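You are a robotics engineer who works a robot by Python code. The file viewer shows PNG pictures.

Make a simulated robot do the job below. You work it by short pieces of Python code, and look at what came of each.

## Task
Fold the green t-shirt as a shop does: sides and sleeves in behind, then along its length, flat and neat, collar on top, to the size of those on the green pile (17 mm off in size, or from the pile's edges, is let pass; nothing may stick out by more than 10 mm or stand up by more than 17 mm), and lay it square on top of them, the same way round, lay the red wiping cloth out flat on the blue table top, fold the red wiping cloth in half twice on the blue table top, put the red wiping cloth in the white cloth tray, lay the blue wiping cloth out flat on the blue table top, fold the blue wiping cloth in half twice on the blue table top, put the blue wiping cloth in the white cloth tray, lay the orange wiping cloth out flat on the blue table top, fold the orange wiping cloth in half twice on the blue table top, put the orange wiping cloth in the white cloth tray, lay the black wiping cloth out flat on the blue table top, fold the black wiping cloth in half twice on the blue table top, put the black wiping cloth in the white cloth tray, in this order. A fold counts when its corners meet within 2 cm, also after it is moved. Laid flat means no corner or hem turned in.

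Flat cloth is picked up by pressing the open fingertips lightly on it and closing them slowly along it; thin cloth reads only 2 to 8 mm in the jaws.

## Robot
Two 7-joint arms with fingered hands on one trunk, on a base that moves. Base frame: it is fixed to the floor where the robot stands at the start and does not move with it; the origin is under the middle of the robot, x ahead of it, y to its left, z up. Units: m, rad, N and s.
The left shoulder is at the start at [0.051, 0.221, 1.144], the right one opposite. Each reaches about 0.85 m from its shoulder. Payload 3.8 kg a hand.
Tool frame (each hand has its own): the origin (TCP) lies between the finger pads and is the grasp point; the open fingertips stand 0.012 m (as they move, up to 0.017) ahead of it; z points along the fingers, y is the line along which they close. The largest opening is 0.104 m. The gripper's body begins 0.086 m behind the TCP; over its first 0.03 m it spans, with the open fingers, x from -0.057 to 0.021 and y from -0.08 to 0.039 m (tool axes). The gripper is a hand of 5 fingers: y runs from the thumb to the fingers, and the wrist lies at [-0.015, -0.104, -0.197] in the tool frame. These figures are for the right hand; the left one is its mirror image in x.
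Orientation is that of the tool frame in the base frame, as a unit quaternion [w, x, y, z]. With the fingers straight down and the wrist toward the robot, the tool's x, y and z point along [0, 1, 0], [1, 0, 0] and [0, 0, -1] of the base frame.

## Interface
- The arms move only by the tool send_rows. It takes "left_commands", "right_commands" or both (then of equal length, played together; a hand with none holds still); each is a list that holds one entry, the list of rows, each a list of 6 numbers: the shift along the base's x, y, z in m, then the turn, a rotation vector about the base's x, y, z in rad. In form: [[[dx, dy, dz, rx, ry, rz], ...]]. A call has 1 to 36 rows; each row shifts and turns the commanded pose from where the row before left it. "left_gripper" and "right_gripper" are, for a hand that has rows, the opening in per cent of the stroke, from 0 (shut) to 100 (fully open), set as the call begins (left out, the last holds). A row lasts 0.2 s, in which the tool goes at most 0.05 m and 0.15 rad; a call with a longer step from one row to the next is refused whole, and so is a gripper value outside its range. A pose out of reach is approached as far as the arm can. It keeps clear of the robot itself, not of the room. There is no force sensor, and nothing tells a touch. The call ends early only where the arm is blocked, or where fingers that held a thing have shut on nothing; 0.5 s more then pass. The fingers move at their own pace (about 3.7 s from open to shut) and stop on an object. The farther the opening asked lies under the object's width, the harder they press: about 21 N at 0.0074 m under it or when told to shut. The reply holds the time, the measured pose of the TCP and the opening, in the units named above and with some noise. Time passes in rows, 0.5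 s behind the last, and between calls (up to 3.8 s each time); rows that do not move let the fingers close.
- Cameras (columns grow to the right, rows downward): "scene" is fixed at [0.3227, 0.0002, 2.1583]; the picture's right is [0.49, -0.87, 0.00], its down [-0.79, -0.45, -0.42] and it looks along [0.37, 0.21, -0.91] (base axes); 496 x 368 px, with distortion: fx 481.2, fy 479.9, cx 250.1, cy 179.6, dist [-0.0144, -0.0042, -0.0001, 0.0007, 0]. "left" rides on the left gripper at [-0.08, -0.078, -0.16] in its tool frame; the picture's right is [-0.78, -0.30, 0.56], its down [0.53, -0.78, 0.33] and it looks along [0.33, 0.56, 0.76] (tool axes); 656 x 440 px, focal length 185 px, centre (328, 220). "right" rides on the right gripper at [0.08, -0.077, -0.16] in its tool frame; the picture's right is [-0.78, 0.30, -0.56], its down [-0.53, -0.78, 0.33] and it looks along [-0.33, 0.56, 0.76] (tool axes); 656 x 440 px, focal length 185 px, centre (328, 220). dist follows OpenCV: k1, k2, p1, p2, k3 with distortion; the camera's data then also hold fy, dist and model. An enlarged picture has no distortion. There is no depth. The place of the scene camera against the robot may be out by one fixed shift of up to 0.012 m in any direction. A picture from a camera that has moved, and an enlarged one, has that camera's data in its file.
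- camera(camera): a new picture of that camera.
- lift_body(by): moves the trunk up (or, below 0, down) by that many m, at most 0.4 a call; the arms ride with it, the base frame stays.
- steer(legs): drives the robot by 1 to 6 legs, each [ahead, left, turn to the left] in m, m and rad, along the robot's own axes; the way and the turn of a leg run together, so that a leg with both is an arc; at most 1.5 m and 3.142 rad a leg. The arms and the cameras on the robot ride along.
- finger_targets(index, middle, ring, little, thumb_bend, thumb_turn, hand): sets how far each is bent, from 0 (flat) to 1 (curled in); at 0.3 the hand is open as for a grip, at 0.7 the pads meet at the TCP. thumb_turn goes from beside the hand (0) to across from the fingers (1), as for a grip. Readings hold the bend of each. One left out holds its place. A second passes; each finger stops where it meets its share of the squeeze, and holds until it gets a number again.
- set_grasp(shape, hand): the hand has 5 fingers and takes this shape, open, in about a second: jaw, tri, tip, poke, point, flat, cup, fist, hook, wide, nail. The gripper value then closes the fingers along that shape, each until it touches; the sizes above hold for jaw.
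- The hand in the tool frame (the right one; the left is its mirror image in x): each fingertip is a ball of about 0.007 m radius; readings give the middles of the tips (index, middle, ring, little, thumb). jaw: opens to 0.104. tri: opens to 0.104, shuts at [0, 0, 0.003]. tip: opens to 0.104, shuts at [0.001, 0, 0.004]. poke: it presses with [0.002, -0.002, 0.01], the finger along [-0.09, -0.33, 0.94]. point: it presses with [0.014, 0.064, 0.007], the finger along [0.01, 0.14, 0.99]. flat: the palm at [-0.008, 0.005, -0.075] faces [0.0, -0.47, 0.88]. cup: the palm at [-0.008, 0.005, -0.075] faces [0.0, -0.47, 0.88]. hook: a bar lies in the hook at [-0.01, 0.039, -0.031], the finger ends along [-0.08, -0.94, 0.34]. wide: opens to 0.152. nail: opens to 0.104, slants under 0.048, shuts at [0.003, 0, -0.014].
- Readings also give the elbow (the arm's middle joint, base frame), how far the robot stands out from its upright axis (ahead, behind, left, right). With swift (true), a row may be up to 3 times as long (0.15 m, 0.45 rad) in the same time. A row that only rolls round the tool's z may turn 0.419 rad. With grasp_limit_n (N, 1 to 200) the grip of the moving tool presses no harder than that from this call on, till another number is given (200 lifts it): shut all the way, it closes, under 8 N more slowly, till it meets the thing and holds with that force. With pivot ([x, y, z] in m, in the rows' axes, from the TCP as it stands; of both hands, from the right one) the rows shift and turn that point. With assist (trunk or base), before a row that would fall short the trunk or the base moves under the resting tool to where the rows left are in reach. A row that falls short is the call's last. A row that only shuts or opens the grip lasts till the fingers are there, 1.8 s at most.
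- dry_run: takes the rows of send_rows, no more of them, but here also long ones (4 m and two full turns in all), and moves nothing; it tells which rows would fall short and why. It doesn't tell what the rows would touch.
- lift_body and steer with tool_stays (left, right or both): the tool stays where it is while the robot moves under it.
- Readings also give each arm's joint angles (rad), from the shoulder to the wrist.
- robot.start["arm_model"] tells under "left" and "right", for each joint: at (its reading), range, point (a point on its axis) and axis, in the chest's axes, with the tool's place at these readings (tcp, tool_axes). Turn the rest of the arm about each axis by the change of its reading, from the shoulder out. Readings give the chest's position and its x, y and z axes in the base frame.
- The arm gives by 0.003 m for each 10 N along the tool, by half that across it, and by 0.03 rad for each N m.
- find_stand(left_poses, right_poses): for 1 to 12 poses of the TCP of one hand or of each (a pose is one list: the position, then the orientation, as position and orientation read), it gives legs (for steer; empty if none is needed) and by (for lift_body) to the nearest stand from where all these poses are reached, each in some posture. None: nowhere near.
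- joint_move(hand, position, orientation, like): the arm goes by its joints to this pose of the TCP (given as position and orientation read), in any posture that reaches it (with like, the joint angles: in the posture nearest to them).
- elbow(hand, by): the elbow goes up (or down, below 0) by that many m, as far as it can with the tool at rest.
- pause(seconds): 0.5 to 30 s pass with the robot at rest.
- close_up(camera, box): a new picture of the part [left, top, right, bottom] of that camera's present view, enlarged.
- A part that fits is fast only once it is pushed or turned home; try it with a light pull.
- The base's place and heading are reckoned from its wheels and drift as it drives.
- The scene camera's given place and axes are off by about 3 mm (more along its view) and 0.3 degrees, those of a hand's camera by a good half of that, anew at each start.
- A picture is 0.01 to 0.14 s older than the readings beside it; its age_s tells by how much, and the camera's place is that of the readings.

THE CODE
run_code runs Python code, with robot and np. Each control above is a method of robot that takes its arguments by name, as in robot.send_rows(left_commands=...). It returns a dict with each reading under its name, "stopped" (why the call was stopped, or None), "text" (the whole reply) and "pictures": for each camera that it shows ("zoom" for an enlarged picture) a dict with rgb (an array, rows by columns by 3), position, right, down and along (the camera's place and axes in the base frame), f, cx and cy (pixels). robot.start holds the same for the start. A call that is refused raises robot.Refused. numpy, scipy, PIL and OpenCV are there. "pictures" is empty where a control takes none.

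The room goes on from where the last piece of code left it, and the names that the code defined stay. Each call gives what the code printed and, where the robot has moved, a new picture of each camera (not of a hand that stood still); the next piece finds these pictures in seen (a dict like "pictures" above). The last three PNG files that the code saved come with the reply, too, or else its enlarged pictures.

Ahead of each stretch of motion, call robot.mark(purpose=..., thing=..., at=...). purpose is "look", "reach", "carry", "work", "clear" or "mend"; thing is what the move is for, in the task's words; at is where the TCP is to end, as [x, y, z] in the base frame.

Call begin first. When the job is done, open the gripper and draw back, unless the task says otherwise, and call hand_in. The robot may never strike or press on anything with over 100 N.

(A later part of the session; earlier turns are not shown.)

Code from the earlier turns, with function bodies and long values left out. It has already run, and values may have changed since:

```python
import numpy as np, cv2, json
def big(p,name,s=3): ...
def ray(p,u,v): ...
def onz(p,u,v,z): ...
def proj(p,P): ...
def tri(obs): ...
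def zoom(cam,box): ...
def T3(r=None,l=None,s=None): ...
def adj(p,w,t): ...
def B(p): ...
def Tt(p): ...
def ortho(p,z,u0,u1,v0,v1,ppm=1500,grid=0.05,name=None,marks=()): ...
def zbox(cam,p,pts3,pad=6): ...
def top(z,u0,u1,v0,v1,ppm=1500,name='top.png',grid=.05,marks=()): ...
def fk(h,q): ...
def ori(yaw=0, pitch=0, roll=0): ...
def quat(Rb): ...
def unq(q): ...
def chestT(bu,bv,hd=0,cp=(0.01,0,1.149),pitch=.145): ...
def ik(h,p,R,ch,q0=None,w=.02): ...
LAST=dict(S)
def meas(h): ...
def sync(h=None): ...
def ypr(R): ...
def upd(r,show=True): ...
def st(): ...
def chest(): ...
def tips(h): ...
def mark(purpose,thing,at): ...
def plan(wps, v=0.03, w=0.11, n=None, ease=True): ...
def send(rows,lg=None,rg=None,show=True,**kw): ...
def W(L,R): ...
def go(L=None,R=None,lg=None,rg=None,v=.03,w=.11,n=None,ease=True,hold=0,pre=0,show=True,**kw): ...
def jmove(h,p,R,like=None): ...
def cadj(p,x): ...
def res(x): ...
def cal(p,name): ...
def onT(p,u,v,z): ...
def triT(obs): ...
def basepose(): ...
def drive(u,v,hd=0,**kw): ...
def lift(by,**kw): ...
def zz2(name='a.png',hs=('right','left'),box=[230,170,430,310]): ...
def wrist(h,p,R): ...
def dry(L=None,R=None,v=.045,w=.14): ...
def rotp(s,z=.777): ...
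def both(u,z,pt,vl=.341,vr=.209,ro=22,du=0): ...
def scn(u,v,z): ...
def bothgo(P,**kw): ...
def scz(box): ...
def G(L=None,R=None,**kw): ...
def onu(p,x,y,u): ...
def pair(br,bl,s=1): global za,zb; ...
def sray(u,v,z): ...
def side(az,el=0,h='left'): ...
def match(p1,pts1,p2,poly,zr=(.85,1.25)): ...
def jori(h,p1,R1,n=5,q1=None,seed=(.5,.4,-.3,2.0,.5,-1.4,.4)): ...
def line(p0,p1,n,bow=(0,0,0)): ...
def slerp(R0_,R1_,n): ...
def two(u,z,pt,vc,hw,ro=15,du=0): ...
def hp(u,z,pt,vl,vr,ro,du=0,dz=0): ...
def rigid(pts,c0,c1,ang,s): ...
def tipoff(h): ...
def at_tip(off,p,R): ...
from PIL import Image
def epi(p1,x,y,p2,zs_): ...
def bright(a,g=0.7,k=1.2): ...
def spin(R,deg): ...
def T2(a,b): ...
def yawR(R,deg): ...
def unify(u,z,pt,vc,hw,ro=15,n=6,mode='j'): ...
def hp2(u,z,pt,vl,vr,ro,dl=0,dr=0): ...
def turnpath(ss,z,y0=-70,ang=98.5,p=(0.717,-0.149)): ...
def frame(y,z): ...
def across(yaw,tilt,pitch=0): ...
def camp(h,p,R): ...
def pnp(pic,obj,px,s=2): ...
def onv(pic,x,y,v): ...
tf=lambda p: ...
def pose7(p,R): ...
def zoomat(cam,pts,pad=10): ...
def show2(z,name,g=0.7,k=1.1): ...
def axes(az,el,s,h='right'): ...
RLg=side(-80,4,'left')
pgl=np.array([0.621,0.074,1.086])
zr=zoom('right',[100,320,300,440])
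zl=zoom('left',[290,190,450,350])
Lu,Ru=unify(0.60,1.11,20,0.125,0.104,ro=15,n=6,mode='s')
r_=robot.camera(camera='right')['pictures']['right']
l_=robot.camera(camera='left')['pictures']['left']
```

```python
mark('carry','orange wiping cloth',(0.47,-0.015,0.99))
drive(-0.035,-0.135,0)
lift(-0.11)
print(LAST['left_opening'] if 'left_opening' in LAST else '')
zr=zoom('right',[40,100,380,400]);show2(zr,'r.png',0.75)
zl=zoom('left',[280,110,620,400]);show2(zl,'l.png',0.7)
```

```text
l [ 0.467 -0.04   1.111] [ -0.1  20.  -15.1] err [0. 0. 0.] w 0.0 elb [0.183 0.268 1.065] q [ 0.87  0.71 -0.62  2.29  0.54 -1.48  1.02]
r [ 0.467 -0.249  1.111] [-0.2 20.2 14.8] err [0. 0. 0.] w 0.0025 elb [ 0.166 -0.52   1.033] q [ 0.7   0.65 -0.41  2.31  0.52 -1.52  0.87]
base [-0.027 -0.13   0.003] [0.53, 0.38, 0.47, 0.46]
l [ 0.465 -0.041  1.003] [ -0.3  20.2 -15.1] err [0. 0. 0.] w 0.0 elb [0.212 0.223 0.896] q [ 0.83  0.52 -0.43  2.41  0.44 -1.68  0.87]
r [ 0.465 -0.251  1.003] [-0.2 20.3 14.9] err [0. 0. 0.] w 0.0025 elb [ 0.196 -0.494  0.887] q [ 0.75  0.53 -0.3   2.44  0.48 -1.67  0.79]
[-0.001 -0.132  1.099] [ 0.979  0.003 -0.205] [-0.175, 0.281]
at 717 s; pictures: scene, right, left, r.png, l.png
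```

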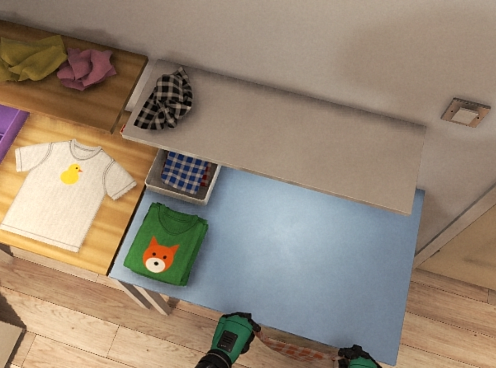

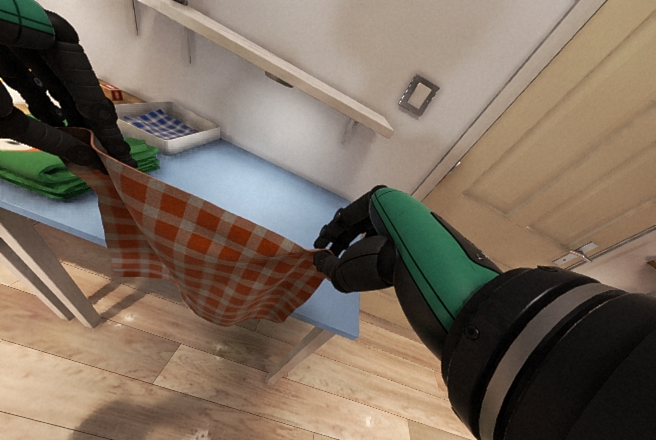

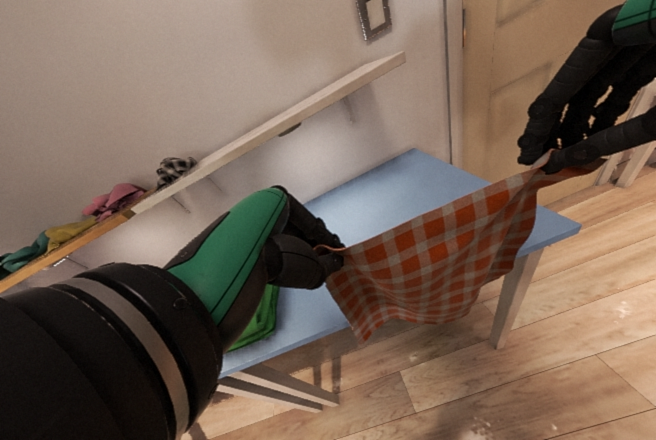

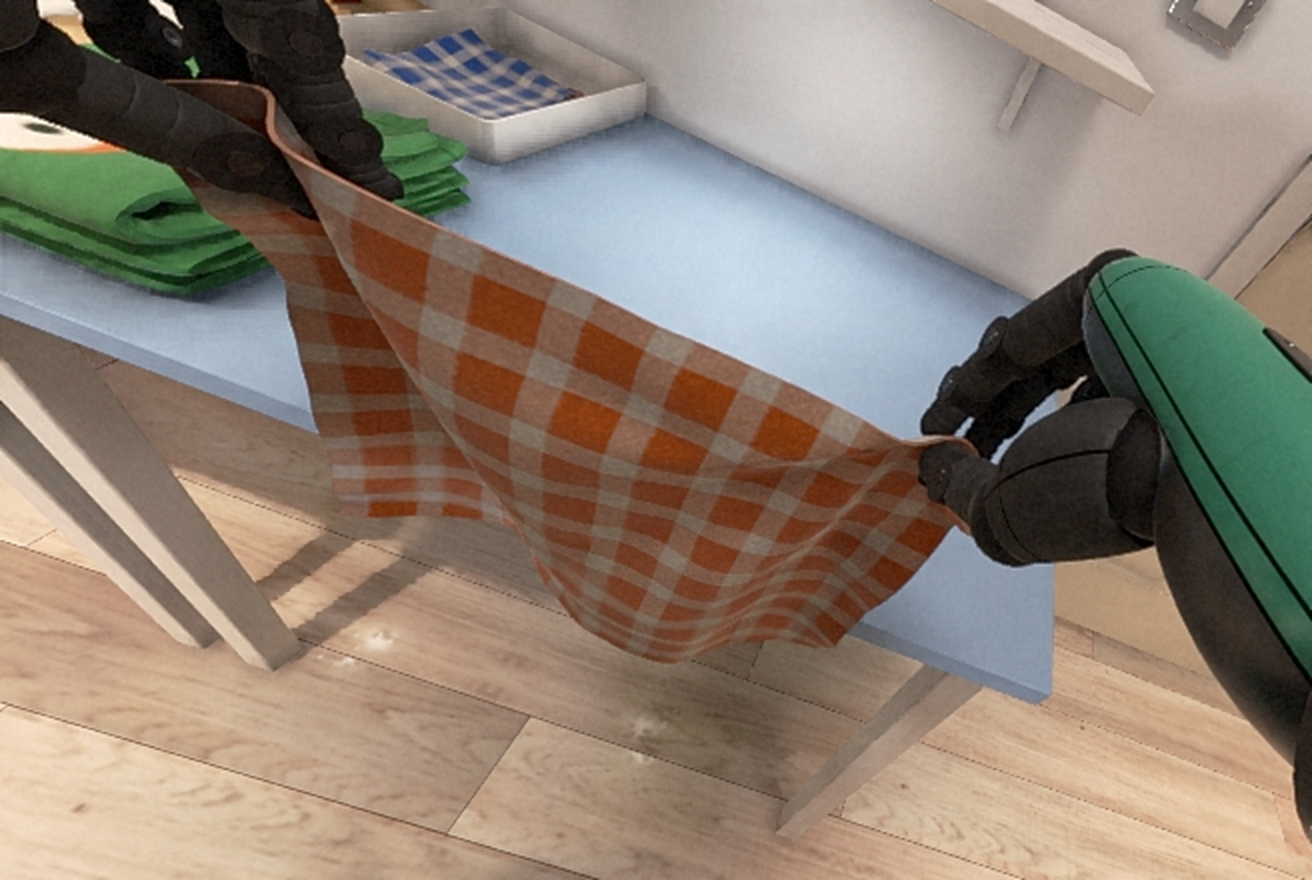

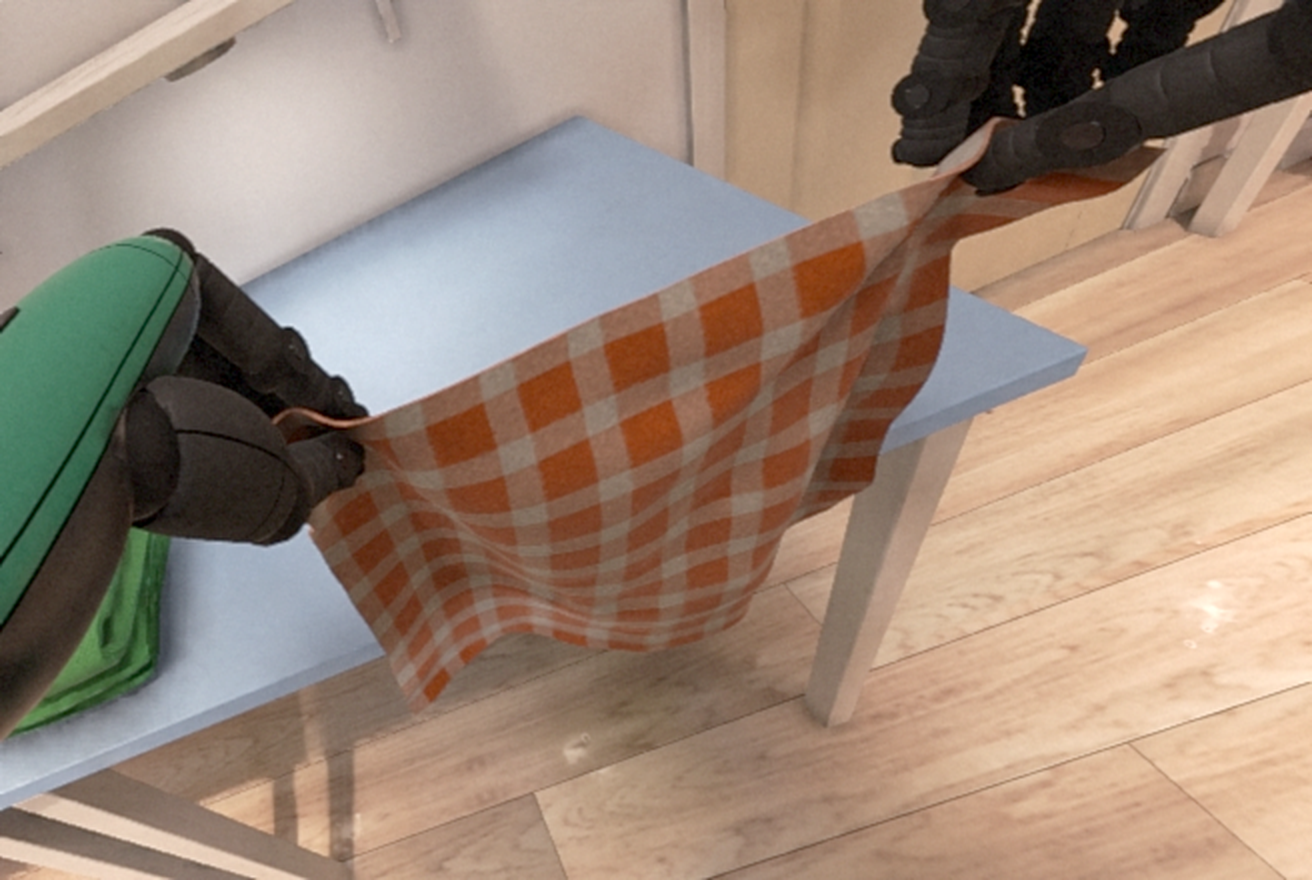

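```python
print([np.round(onT(zl,x/2,y/2,0.756),3) for x,y in ((0,795),(380,645),(890,440),(1086,348),(580,116))])
print([np.round(onT(zr,x/2,y/2,0.756),3) for x,y in ((0,288),(300,412),(870,628),(1050,690))])
vl,vr=-0.020,-0.230
P=[hp2(.470,.90,10,vl,vr,14,-0.003,0.003),hp2(.480,.835,3,vl,vr,13,-0.005,0.005),hp2(.525,.808,-3,vl,vr,13,-0.007,0.009),hp2(.585,.797,-10,vl,vr,13,-0.008,0.010)]
mark('work','orange wiping cloth',P[-1][0][0])
bothgo(P,v=0.03)
zs=top(0.76,0.44,0.84,-0.36,0.08,2000)
```

```text
[array([0.514, 0.333, 0.756]), array([0.512, 0.022, 0.756]), array([ 0.511, -0.316,  0.756]), array([ 0.518, -0.435,  0.756]), array([ 1.054, -0.43 ,  0.756])]
[array([0.516, 0.252, 0.756]), array([0.513, 0.086, 0.756]), array([ 0.519, -0.291,  0.756]), array([ 0.525, -0.436,  0.756])]
dry ok
l [ 0.579 -0.021  0.795] [ -0.1 -10.3 -12.9] err [ 1.5 -0.7 -1.6] w 0.0 elb [0.233 0.18  0.892] q [ 0.89  0.36 -0.53  1.56  0.58 -1.48  0.61]
r [ 0.596 -0.229  0.795] [  0.3 -10.1  13. ] err [ 0.8  0.7 -2. ] w 0.0022 elb [ 0.245 -0.423  0.894] q [ 0.92  0.29 -0.51  1.47  0.53 -1.46  0.58]
at 720 s; pictures: scene, right, left, top.png
```

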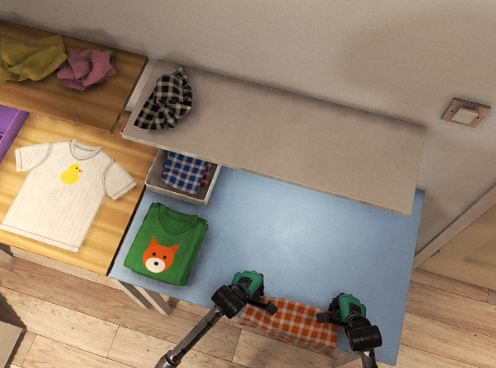

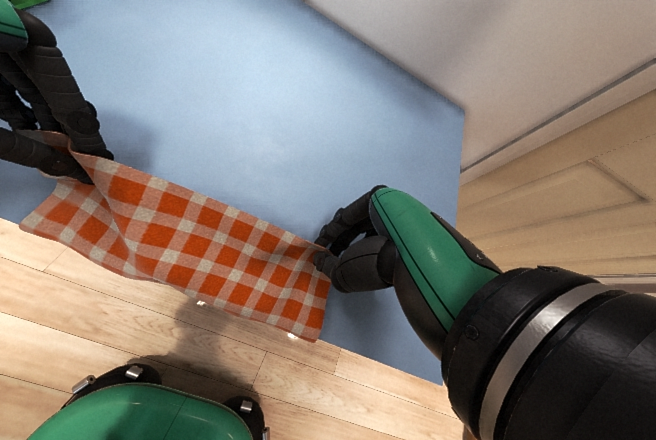

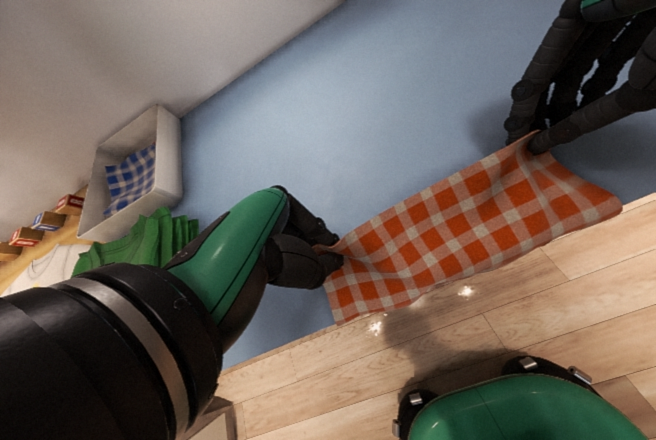

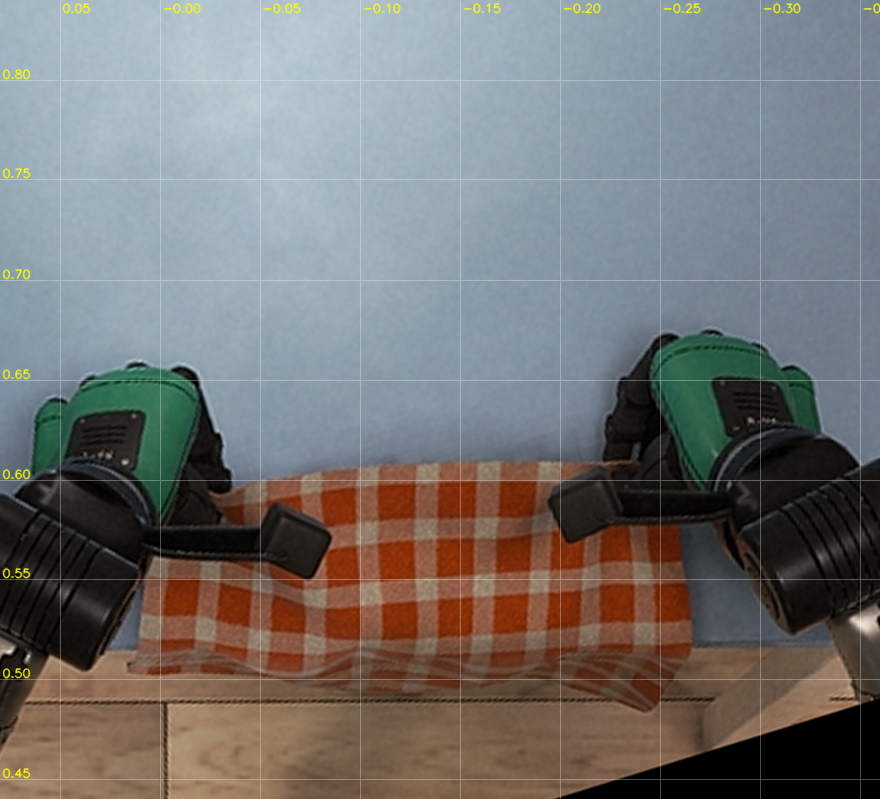

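```python
mark('work','orange wiping cloth',(0.72,vl,0.797))
drive(0.11,-0.133,0)
zs=top(0.76,0.44,0.84,-0.36,0.08,2000)
```

```text
l [ 0.716 -0.021  0.795] [  0.  -10.2 -12.7] err [0. 0. 0.] w 0.0 elb [0.369 0.18  0.891] q [ 0.88  0.37 -0.53  1.57  0.57 -1.48  0.61]
r [ 0.734 -0.23   0.794] [  0.2 -10.   13. ] err [0. 0. 0.] w 0.0022 elb [ 0.382 -0.425  0.893] q [ 0.92  0.3  -0.51  1.48  0.53 -1.46  0.58]
base [ 0.108 -0.136  0.004] [0.68, 0.37, 0.39, 0.36]
at 722 s; pictures: scene, right, left, top.png
```

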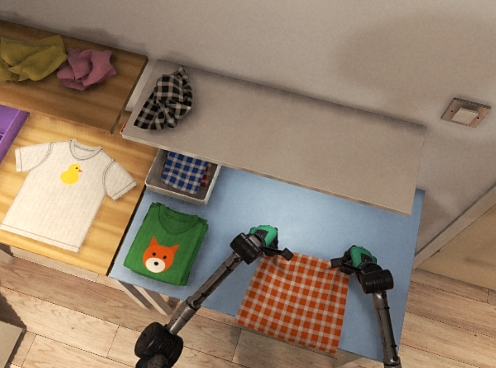

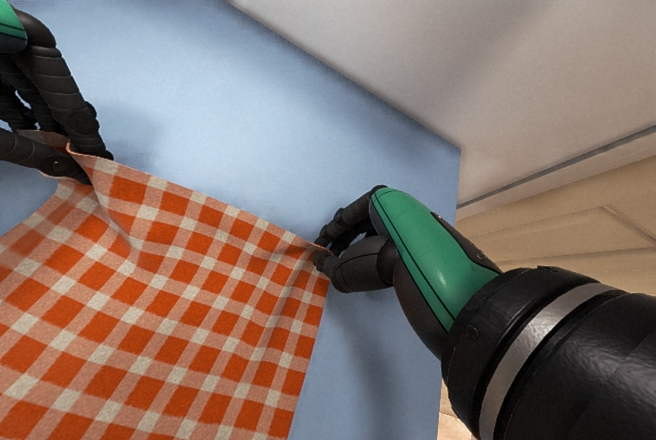

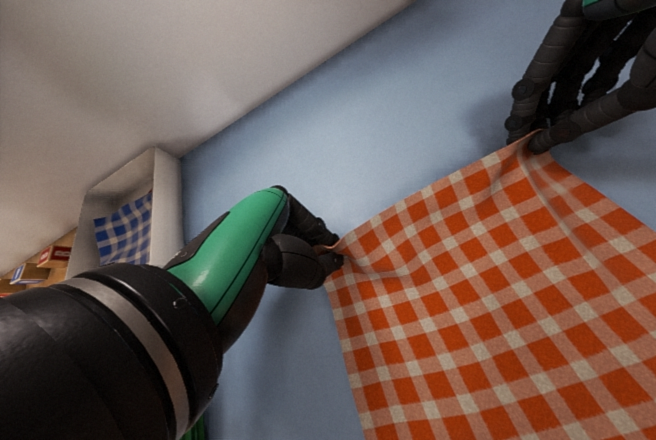

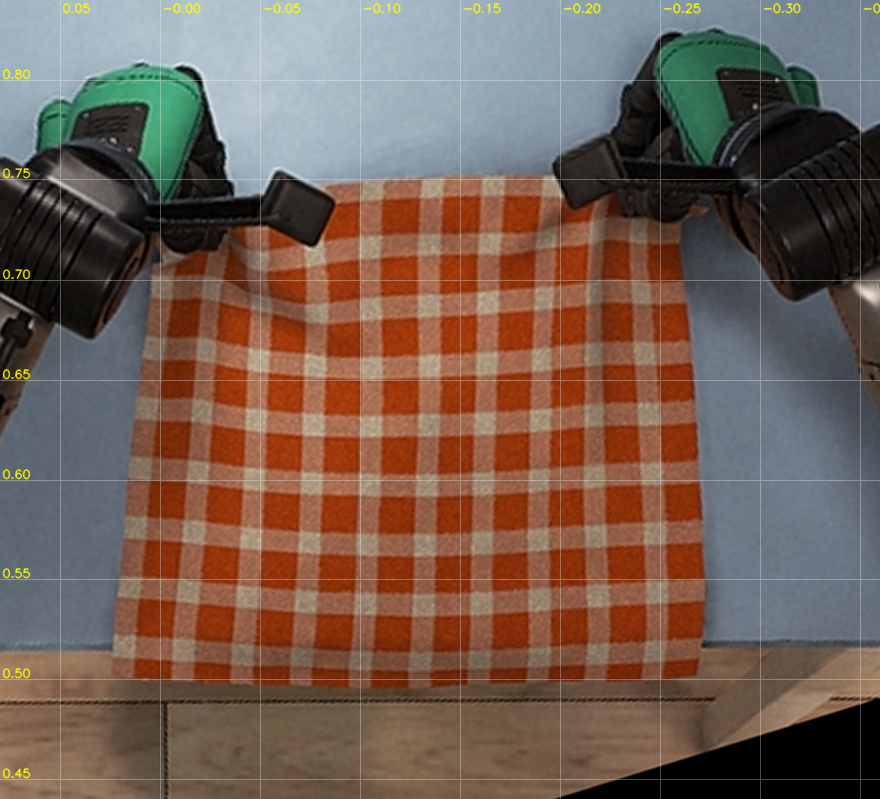

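```python
P=[hp2(.743,.788,-20,vl,vr,13,-0.008,0.009),hp2(.755,.781,-28,vl,vr,13,-0.008,0.009)]
mark('work','orange wiping cloth',P[-1][0][0])
bothgo(P,v=0.015)
zr=zoom('right',[30,100,400,400]);show2(zr,'r.png',0.8)
zl=zoom('left',[260,100,630,400]);show2(zl,'l.png',0.75)
```

```text
dry ok
l [ 0.747 -0.02   0.781] [ -0.2 -28.2 -13.1] err [-0.2 -0.4 -0.1] w 0.0 elb [0.429 0.127 0.95 ] q [ 1.18  0.18 -0.55  0.96  0.68 -1.57  0.46]
r [ 0.763 -0.23   0.781] [  0.4 -28.2  13.2] err [-1.   0.2  0.5] w 0.0022 elb [ 0.442 -0.369  0.967] q [ 1.25  0.11 -0.52  0.8   0.63 -1.53  0.42]
at 724 s; pictures: scene, right, left, r.png, l.png
```

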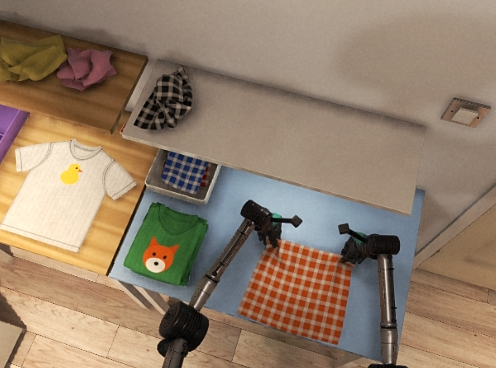

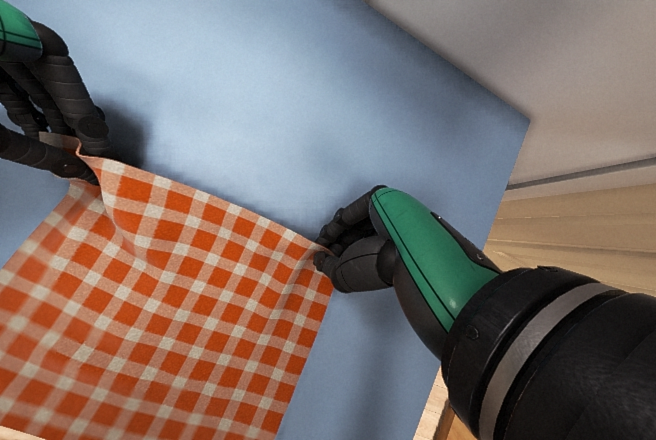

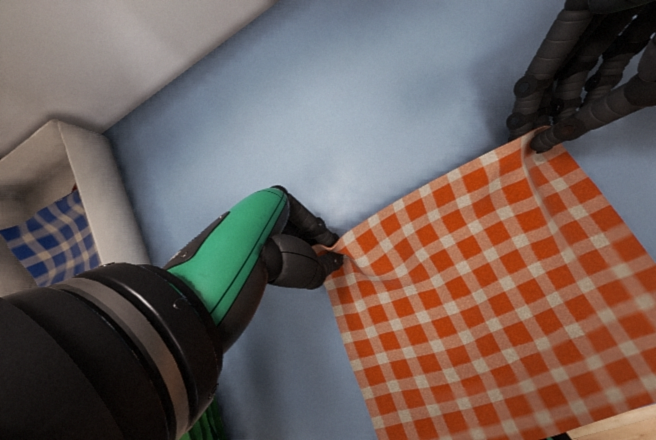

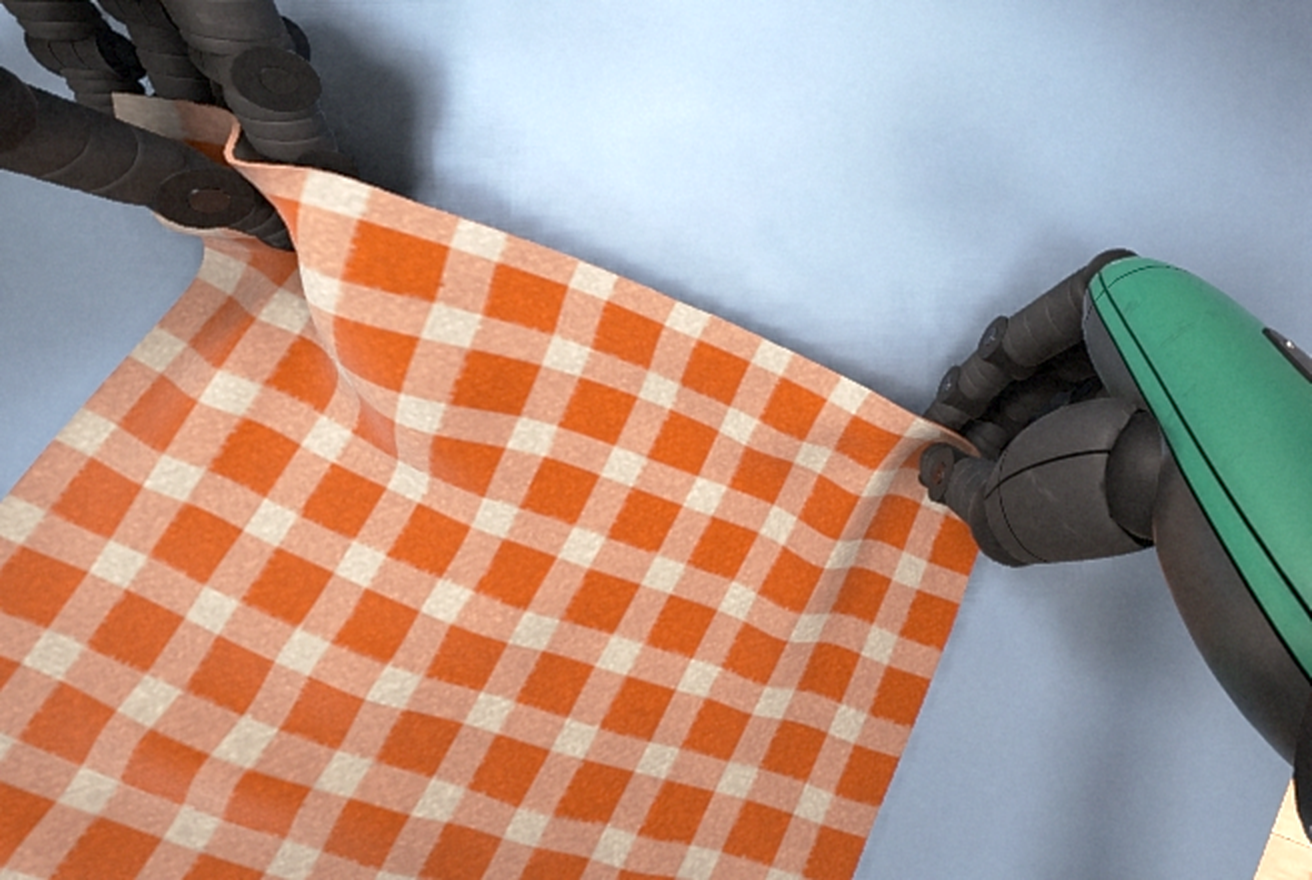

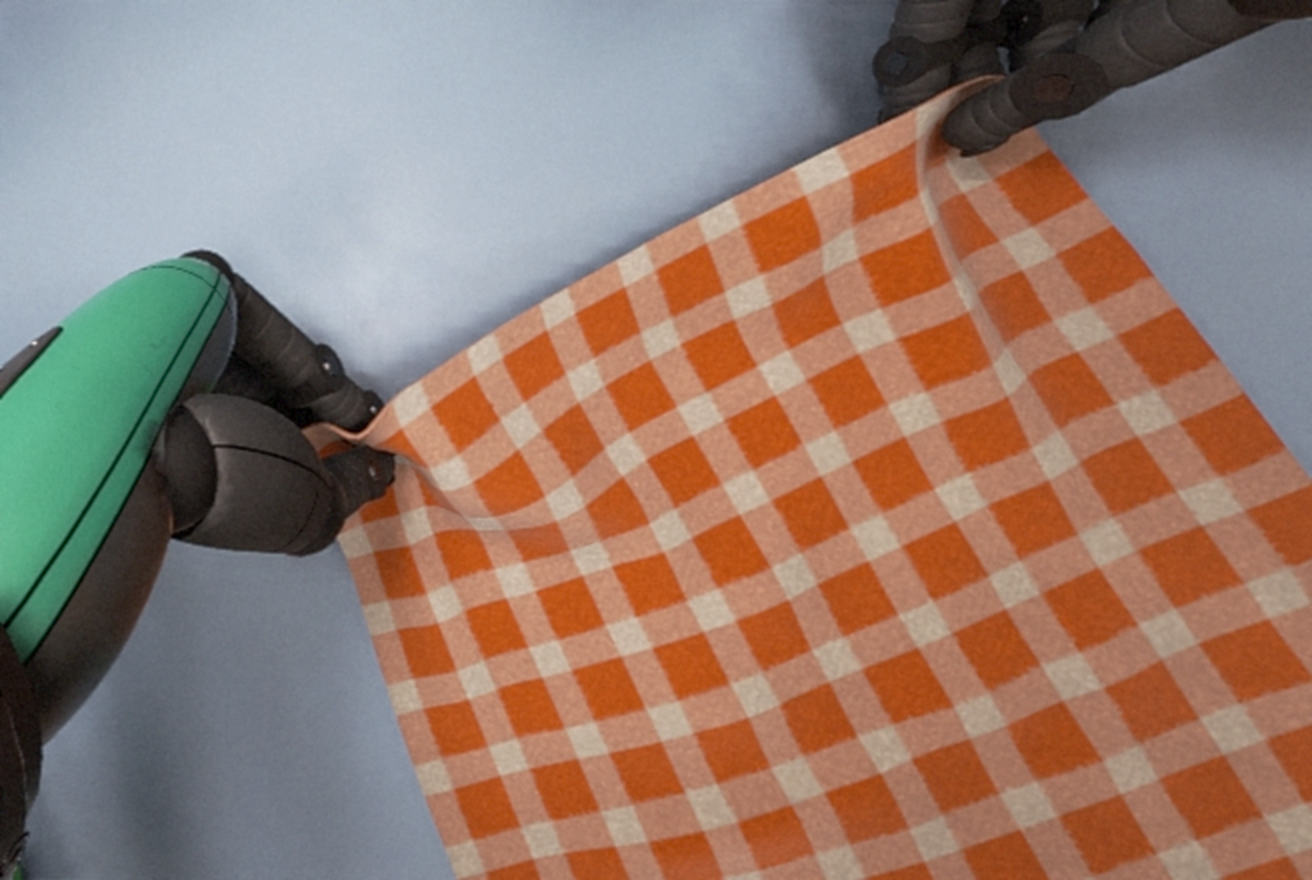

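```python
P=[hp2(.763,.781,-24,vl+0.001,vr-0.002,13,-0.008,0.008),hp2(.786,.780,-10,vl+0.006,vr-0.008,13,-0.006,0.006),hp2(.812,.781,0,vl+0.012,vr-0.014,13,-0.003,0.003),hp2(.815,.81,8,vl+0.014,vr-0.014,14)]
mark('clear','orange wiping cloth',P[-1][0][0])
bothgo(P,lg=26,rg=26,pre=3,v=0.015)
zs=top(0.757,0.47,0.84,-0.34,0.08,2200)
zr=zoom('right',[30,120,400,440]);show2(zr,'r.png',0.8)
zl=zoom('left',[260,120,630,440]);show2(zl,'l.png',0.75)
```

```text
dry ok
l [ 0.814 -0.007  0.81 ] [ -0.1   8.  -14. ] err [-0.7 -0.7  0.2] w 0.0274 elb [0.385 0.168 0.903] q [ 0.96  0.32 -0.51  1.35  0.48 -1.08  0.49]
r [ 0.814 -0.244  0.811] [ 0.2  8.2 14.1] err [-0.9 -0.2  1.2] w 0.0277 elb [ 0.387 -0.423  0.898] q [ 0.94  0.29 -0.49  1.35  0.44 -1.09  0.49]
at 728 s; pictures: scene, right, left, top.png, r.png, l.png
```

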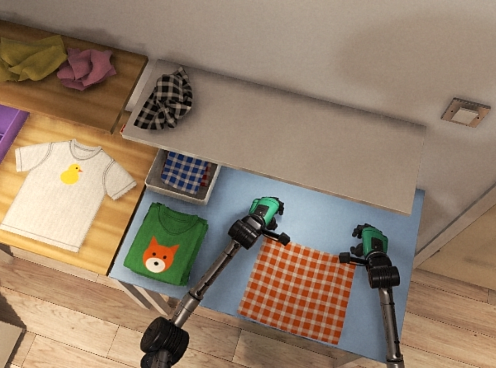

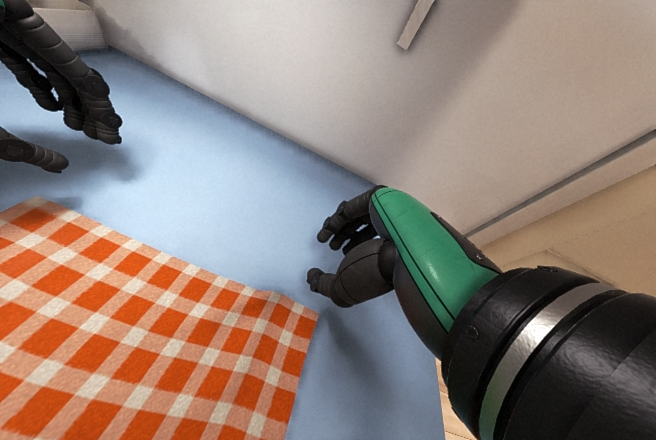

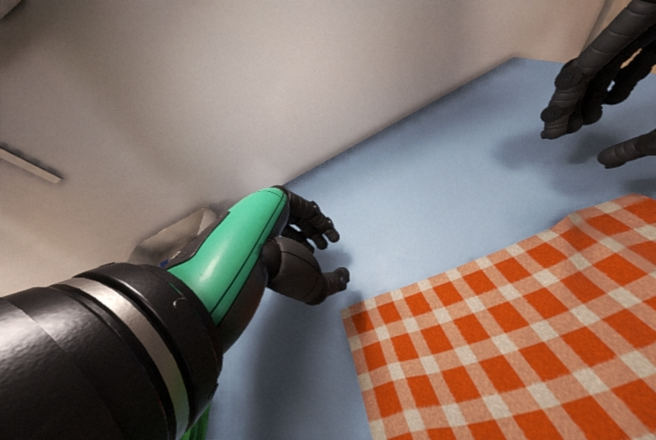

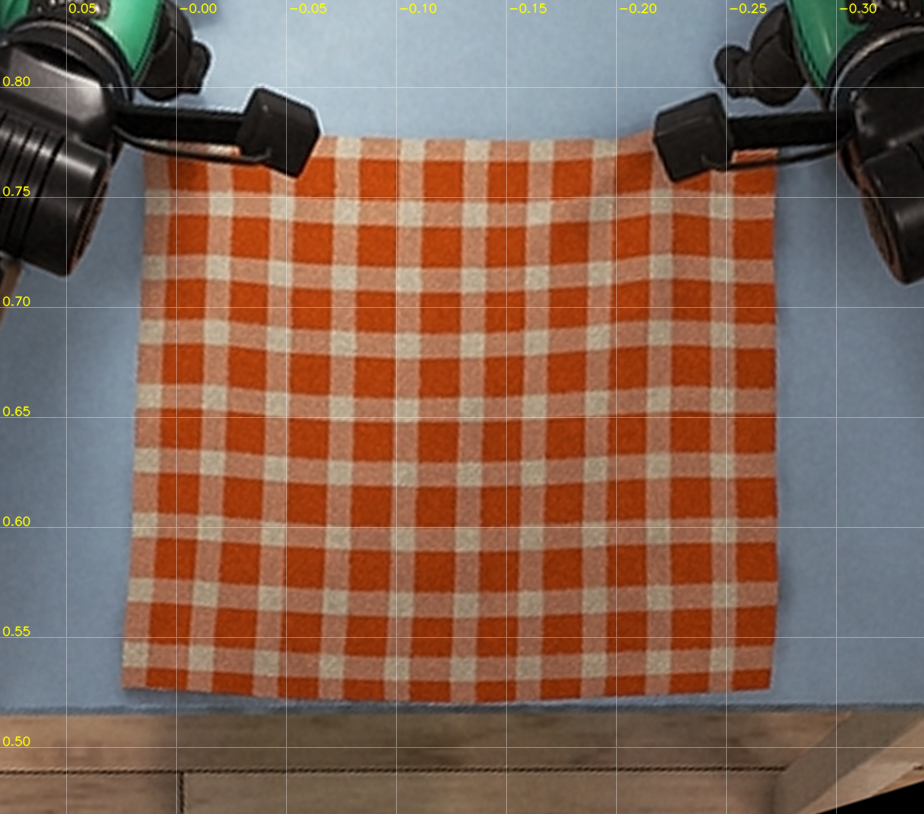

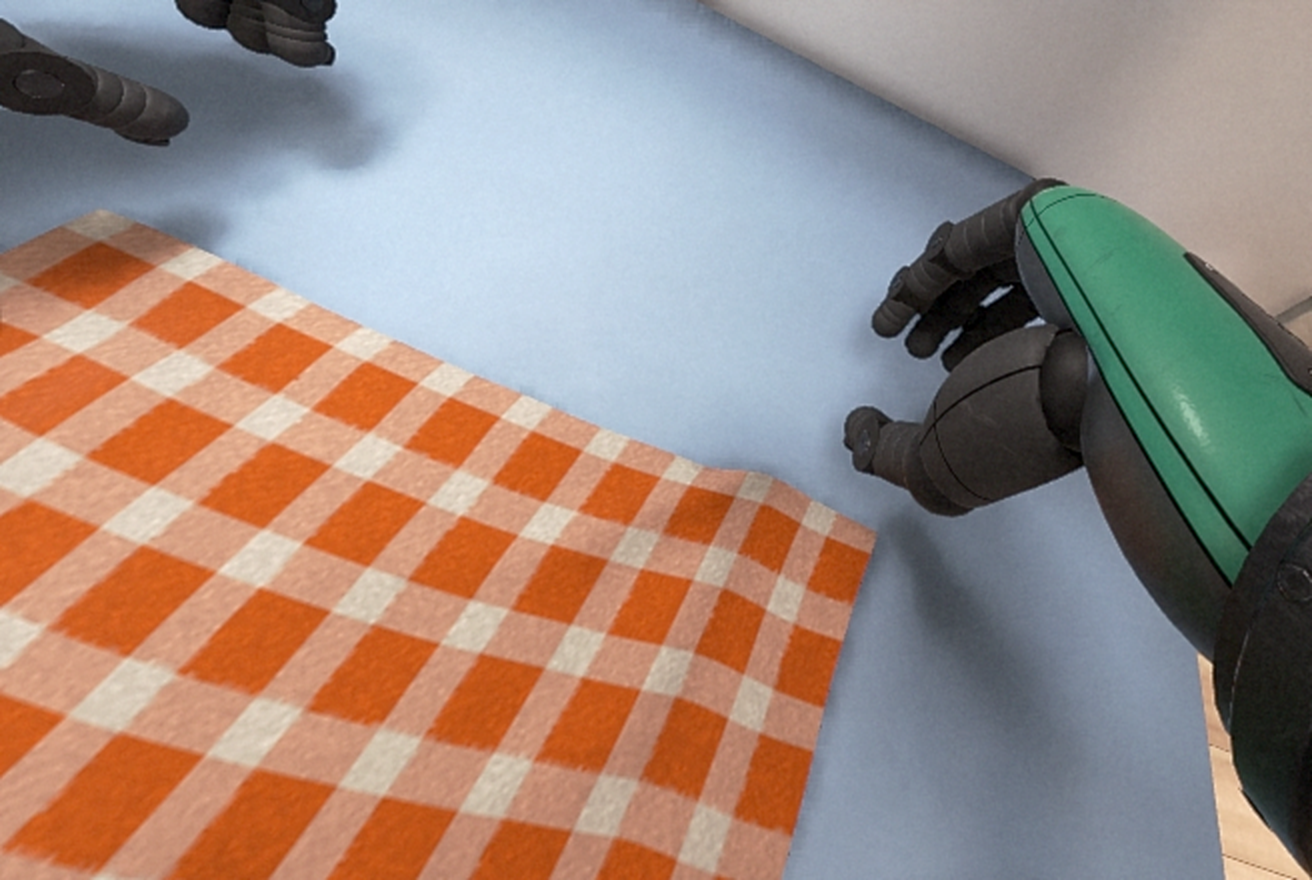

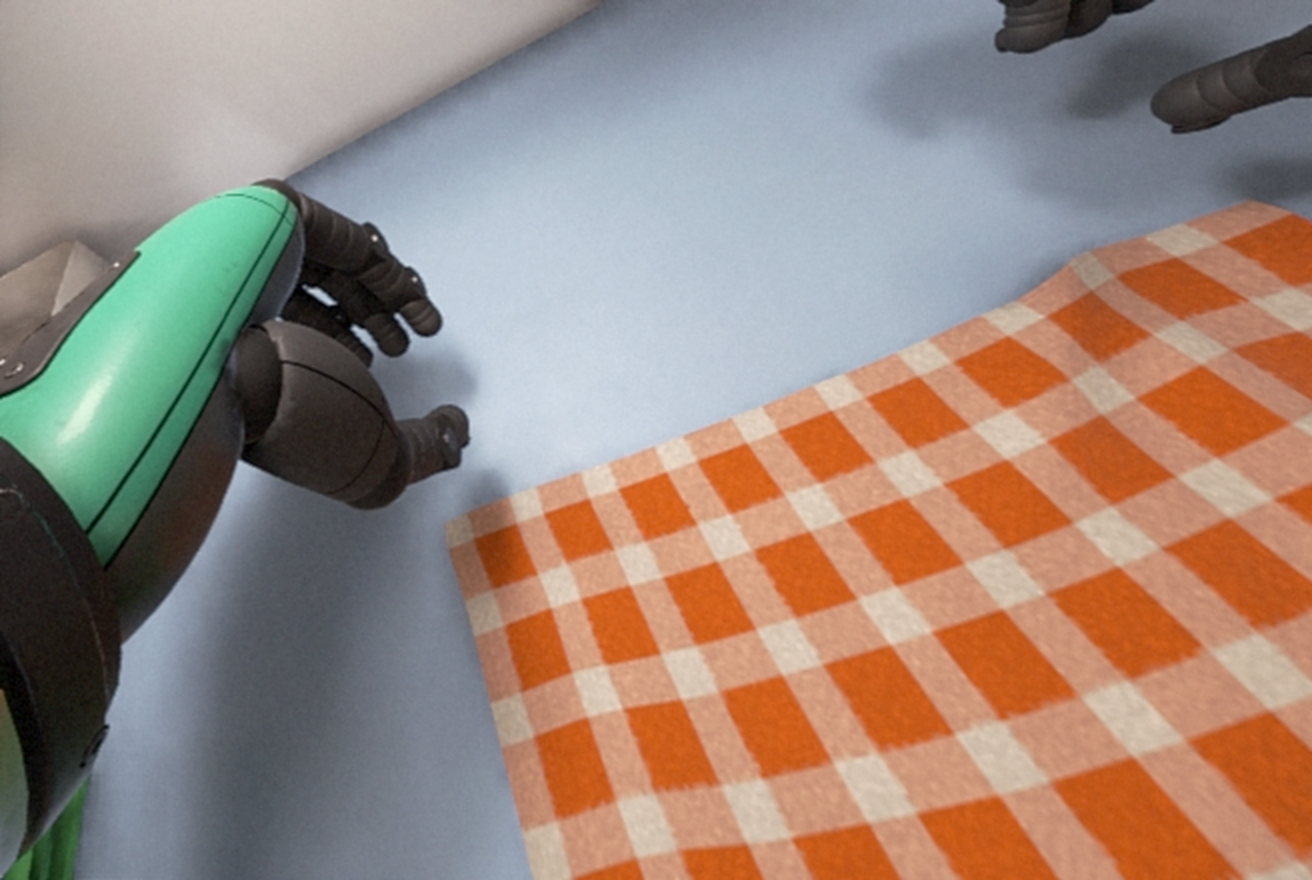

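```python
for n,a,b in (('wave',(757,487),(1090,270)),('w',(683,470),(1012,318)),('w',(818,517),(1178,240)),('wave r2',(712,567),(1103,388)),('FR',(876,535),(1252,201)),('FL',(102,209),(444,521)),('mid',(527,412),(838,392))):
    print(n,T2(a,b))
```

```text
wave ([0.771, -0.22, 0.765], np.float64(0.3))
w ([0.767, -0.193, 0.764], np.float64(0.4))
w ([0.77, -0.247, 0.763], np.float64(0.4))
wave r2 ([0.746, -0.219, 0.725], np.float64(2.3))
FR ([0.772, -0.271, 0.762], np.float64(0.2))
FL ([0.776, 0.015, 0.758], np.float64(2.2))
mid ([0.766, -0.135, 0.762], np.float64(0.3))
at 728 s; pictures: none, as the robot has not moved
```

```python
vl,vr=-0.003,-0.241
P=[hp(u,z,pt,vl,vr,14) for u,z,pt in ((.70,.838,24),(.60,.822,38),(.53,.803,52),(.497,.775,59),(.505,.750,60),(.544,.747,60))]
mark('reach','orange wiping cloth',P[-1][0][0])
bothgo(P,lg=58,rg=58,v=0.03,show=False)
mark('work','orange wiping cloth',(.502,vl,.734))
bothgo([hp(.544,.734,60,vl,vr,14),hp(.502,.734,60,vl,vr,14)],v=0.01)
print(np.round(tips('left'),3),np.round(tips('right'),3))
zs=top(0.757,0.44,0.80,-0.34,0.08,2200)
pair([30,100,400,400],[260,100,630,400])
```

```text
dry ok
dry ok
l [ 0.502 -0.003  0.737] [ -0.4  60.4 -13.8] err [-0.2 -0.1  3.1] w 0.0605 elb [-0.014  0.083  0.868] q [-0.6  -0.01 -0.08  2.06 -0.36  0.47  0.4 ]
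r [ 0.501 -0.241  0.735] [-0.  59.9 13.9] err [-0.5 -0.1  0.6] w 0.0591 elb [ 0.096 -0.535  0.874] q [-0.25  0.73 -0.7   2.05 -1.92 -0.84  2.3 ]
[[ 0.522 -0.011  0.769]
 [ 0.526  0.006  0.767]
 [ 0.526  0.023  0.767]
 [ 0.52   0.04   0.773]
 [ 0.485 -0.004  0.703]] [[ 0.523 -0.234  0.766]
 [ 0.525 -0.25   0.764]
 [ 0.526 -0.268  0.764]
 [ 0.52  -0.285  0.769]
 [ 0.485 -0.24   0.701]]
at 735 s; pictures: scene, right, left, top.png, a.png
```

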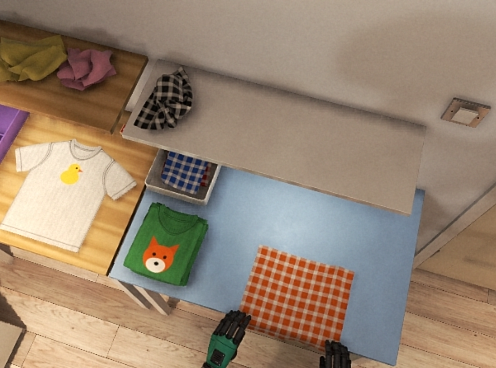

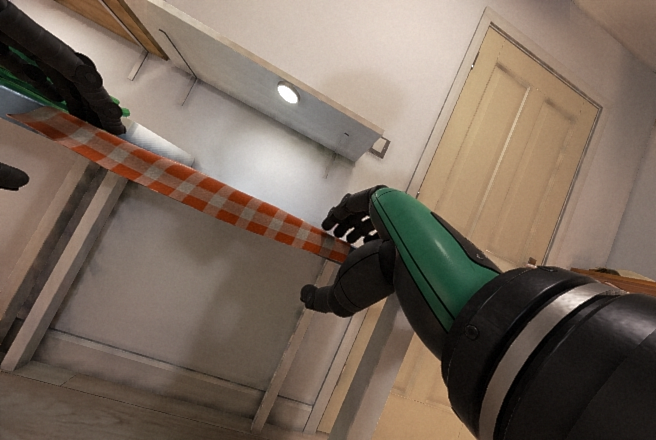

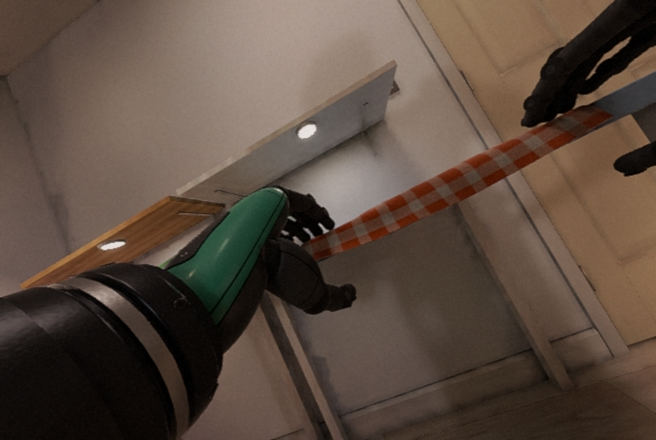

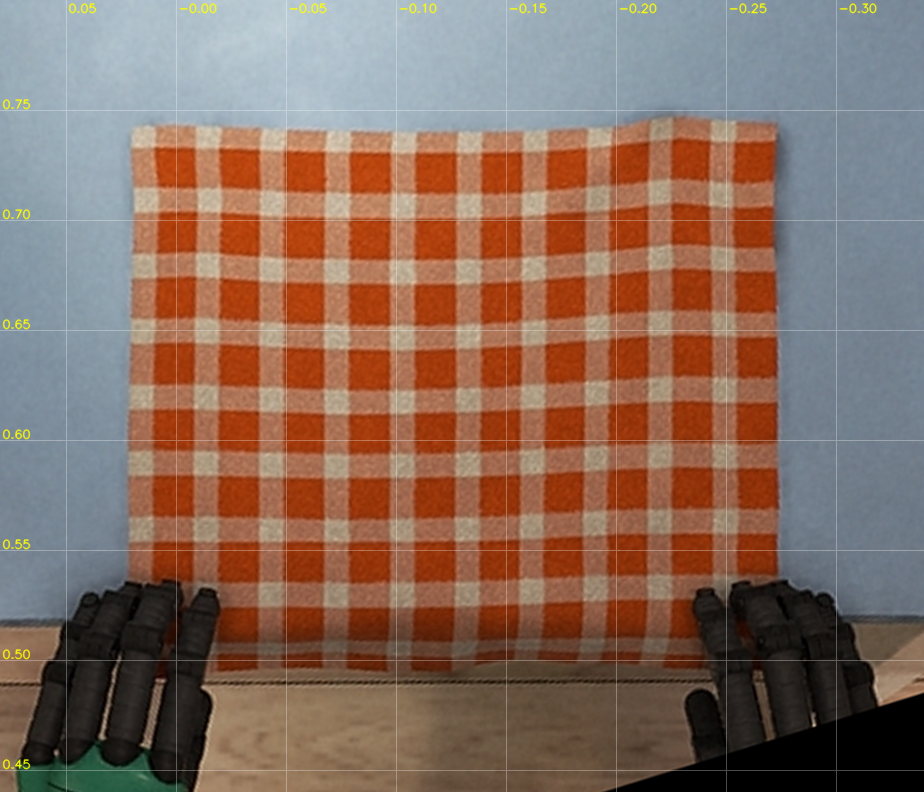

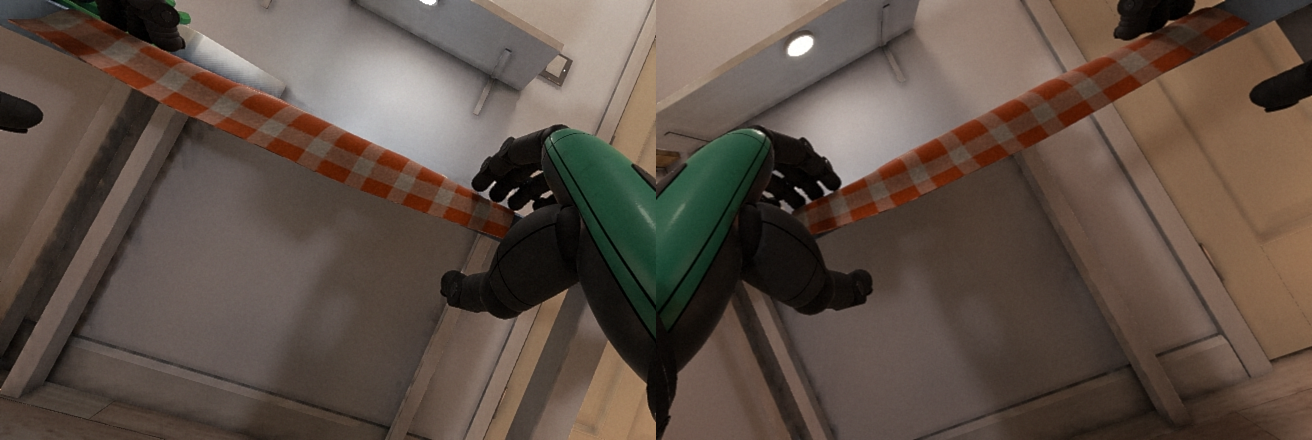

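```python
PC=[hp(.503,.742,60,vl,vr,14),hp(.524,.743,60,vl,vr,14)]
ARC=[hp(u,z,pt,vl,vr,14) for u,z,pt in ((.52,.79,55),(.55,.818,42),(.595,.842,20),(.645,.835,-2),(.685,.805,-18),(.70,.79,-24))]
al=PC+[hp(.509,.769,60,vl,vr,14)]+ARC
dry([p[0] for p in al],[p[1] for p in al])
```

```text
dry ok
at 735 s; pictures: scene
```

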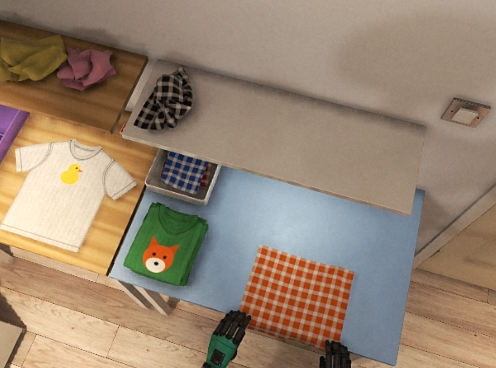

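```python
mark('reach','orange wiping cloth',(.509,vl,.769))
bothgo(PC,v=0.012,show=False)
bothgo([hp(.509,.769,60,vl,vr,14)],lg=0,rg=0,n=11,ease=False,hold=2)
zr=zoom('right',[30,80,400,340]);show2(zr,'r.png',0.7)
zl=zoom('left',[260,80,630,340]);show2(zl,'l.png',0.6)
zs=top(0.757,0.44,0.80,-0.34,0.08,2200)
```

```text
dry ok
dry ok
l [ 0.509 -0.003  0.77 ] [ -0.4  60.  -13.9] err [ 0.  -0.3  1. ] w 0.0 elb [-0.019  0.091  0.871] q [-0.62  0.02 -0.1   2.18 -0.36  0.36  0.42]
r [ 0.509 -0.241  0.77 ] [-0.  59.8 13.9] err [-0.4  0.   1.1] w 0.0 elb [ 0.093 -0.542  0.881] q [-0.28  0.75 -0.65  2.18 -1.82 -0.78  2.19]
at 739 s; pictures: scene, right, left, r.png, l.png, top.png
```

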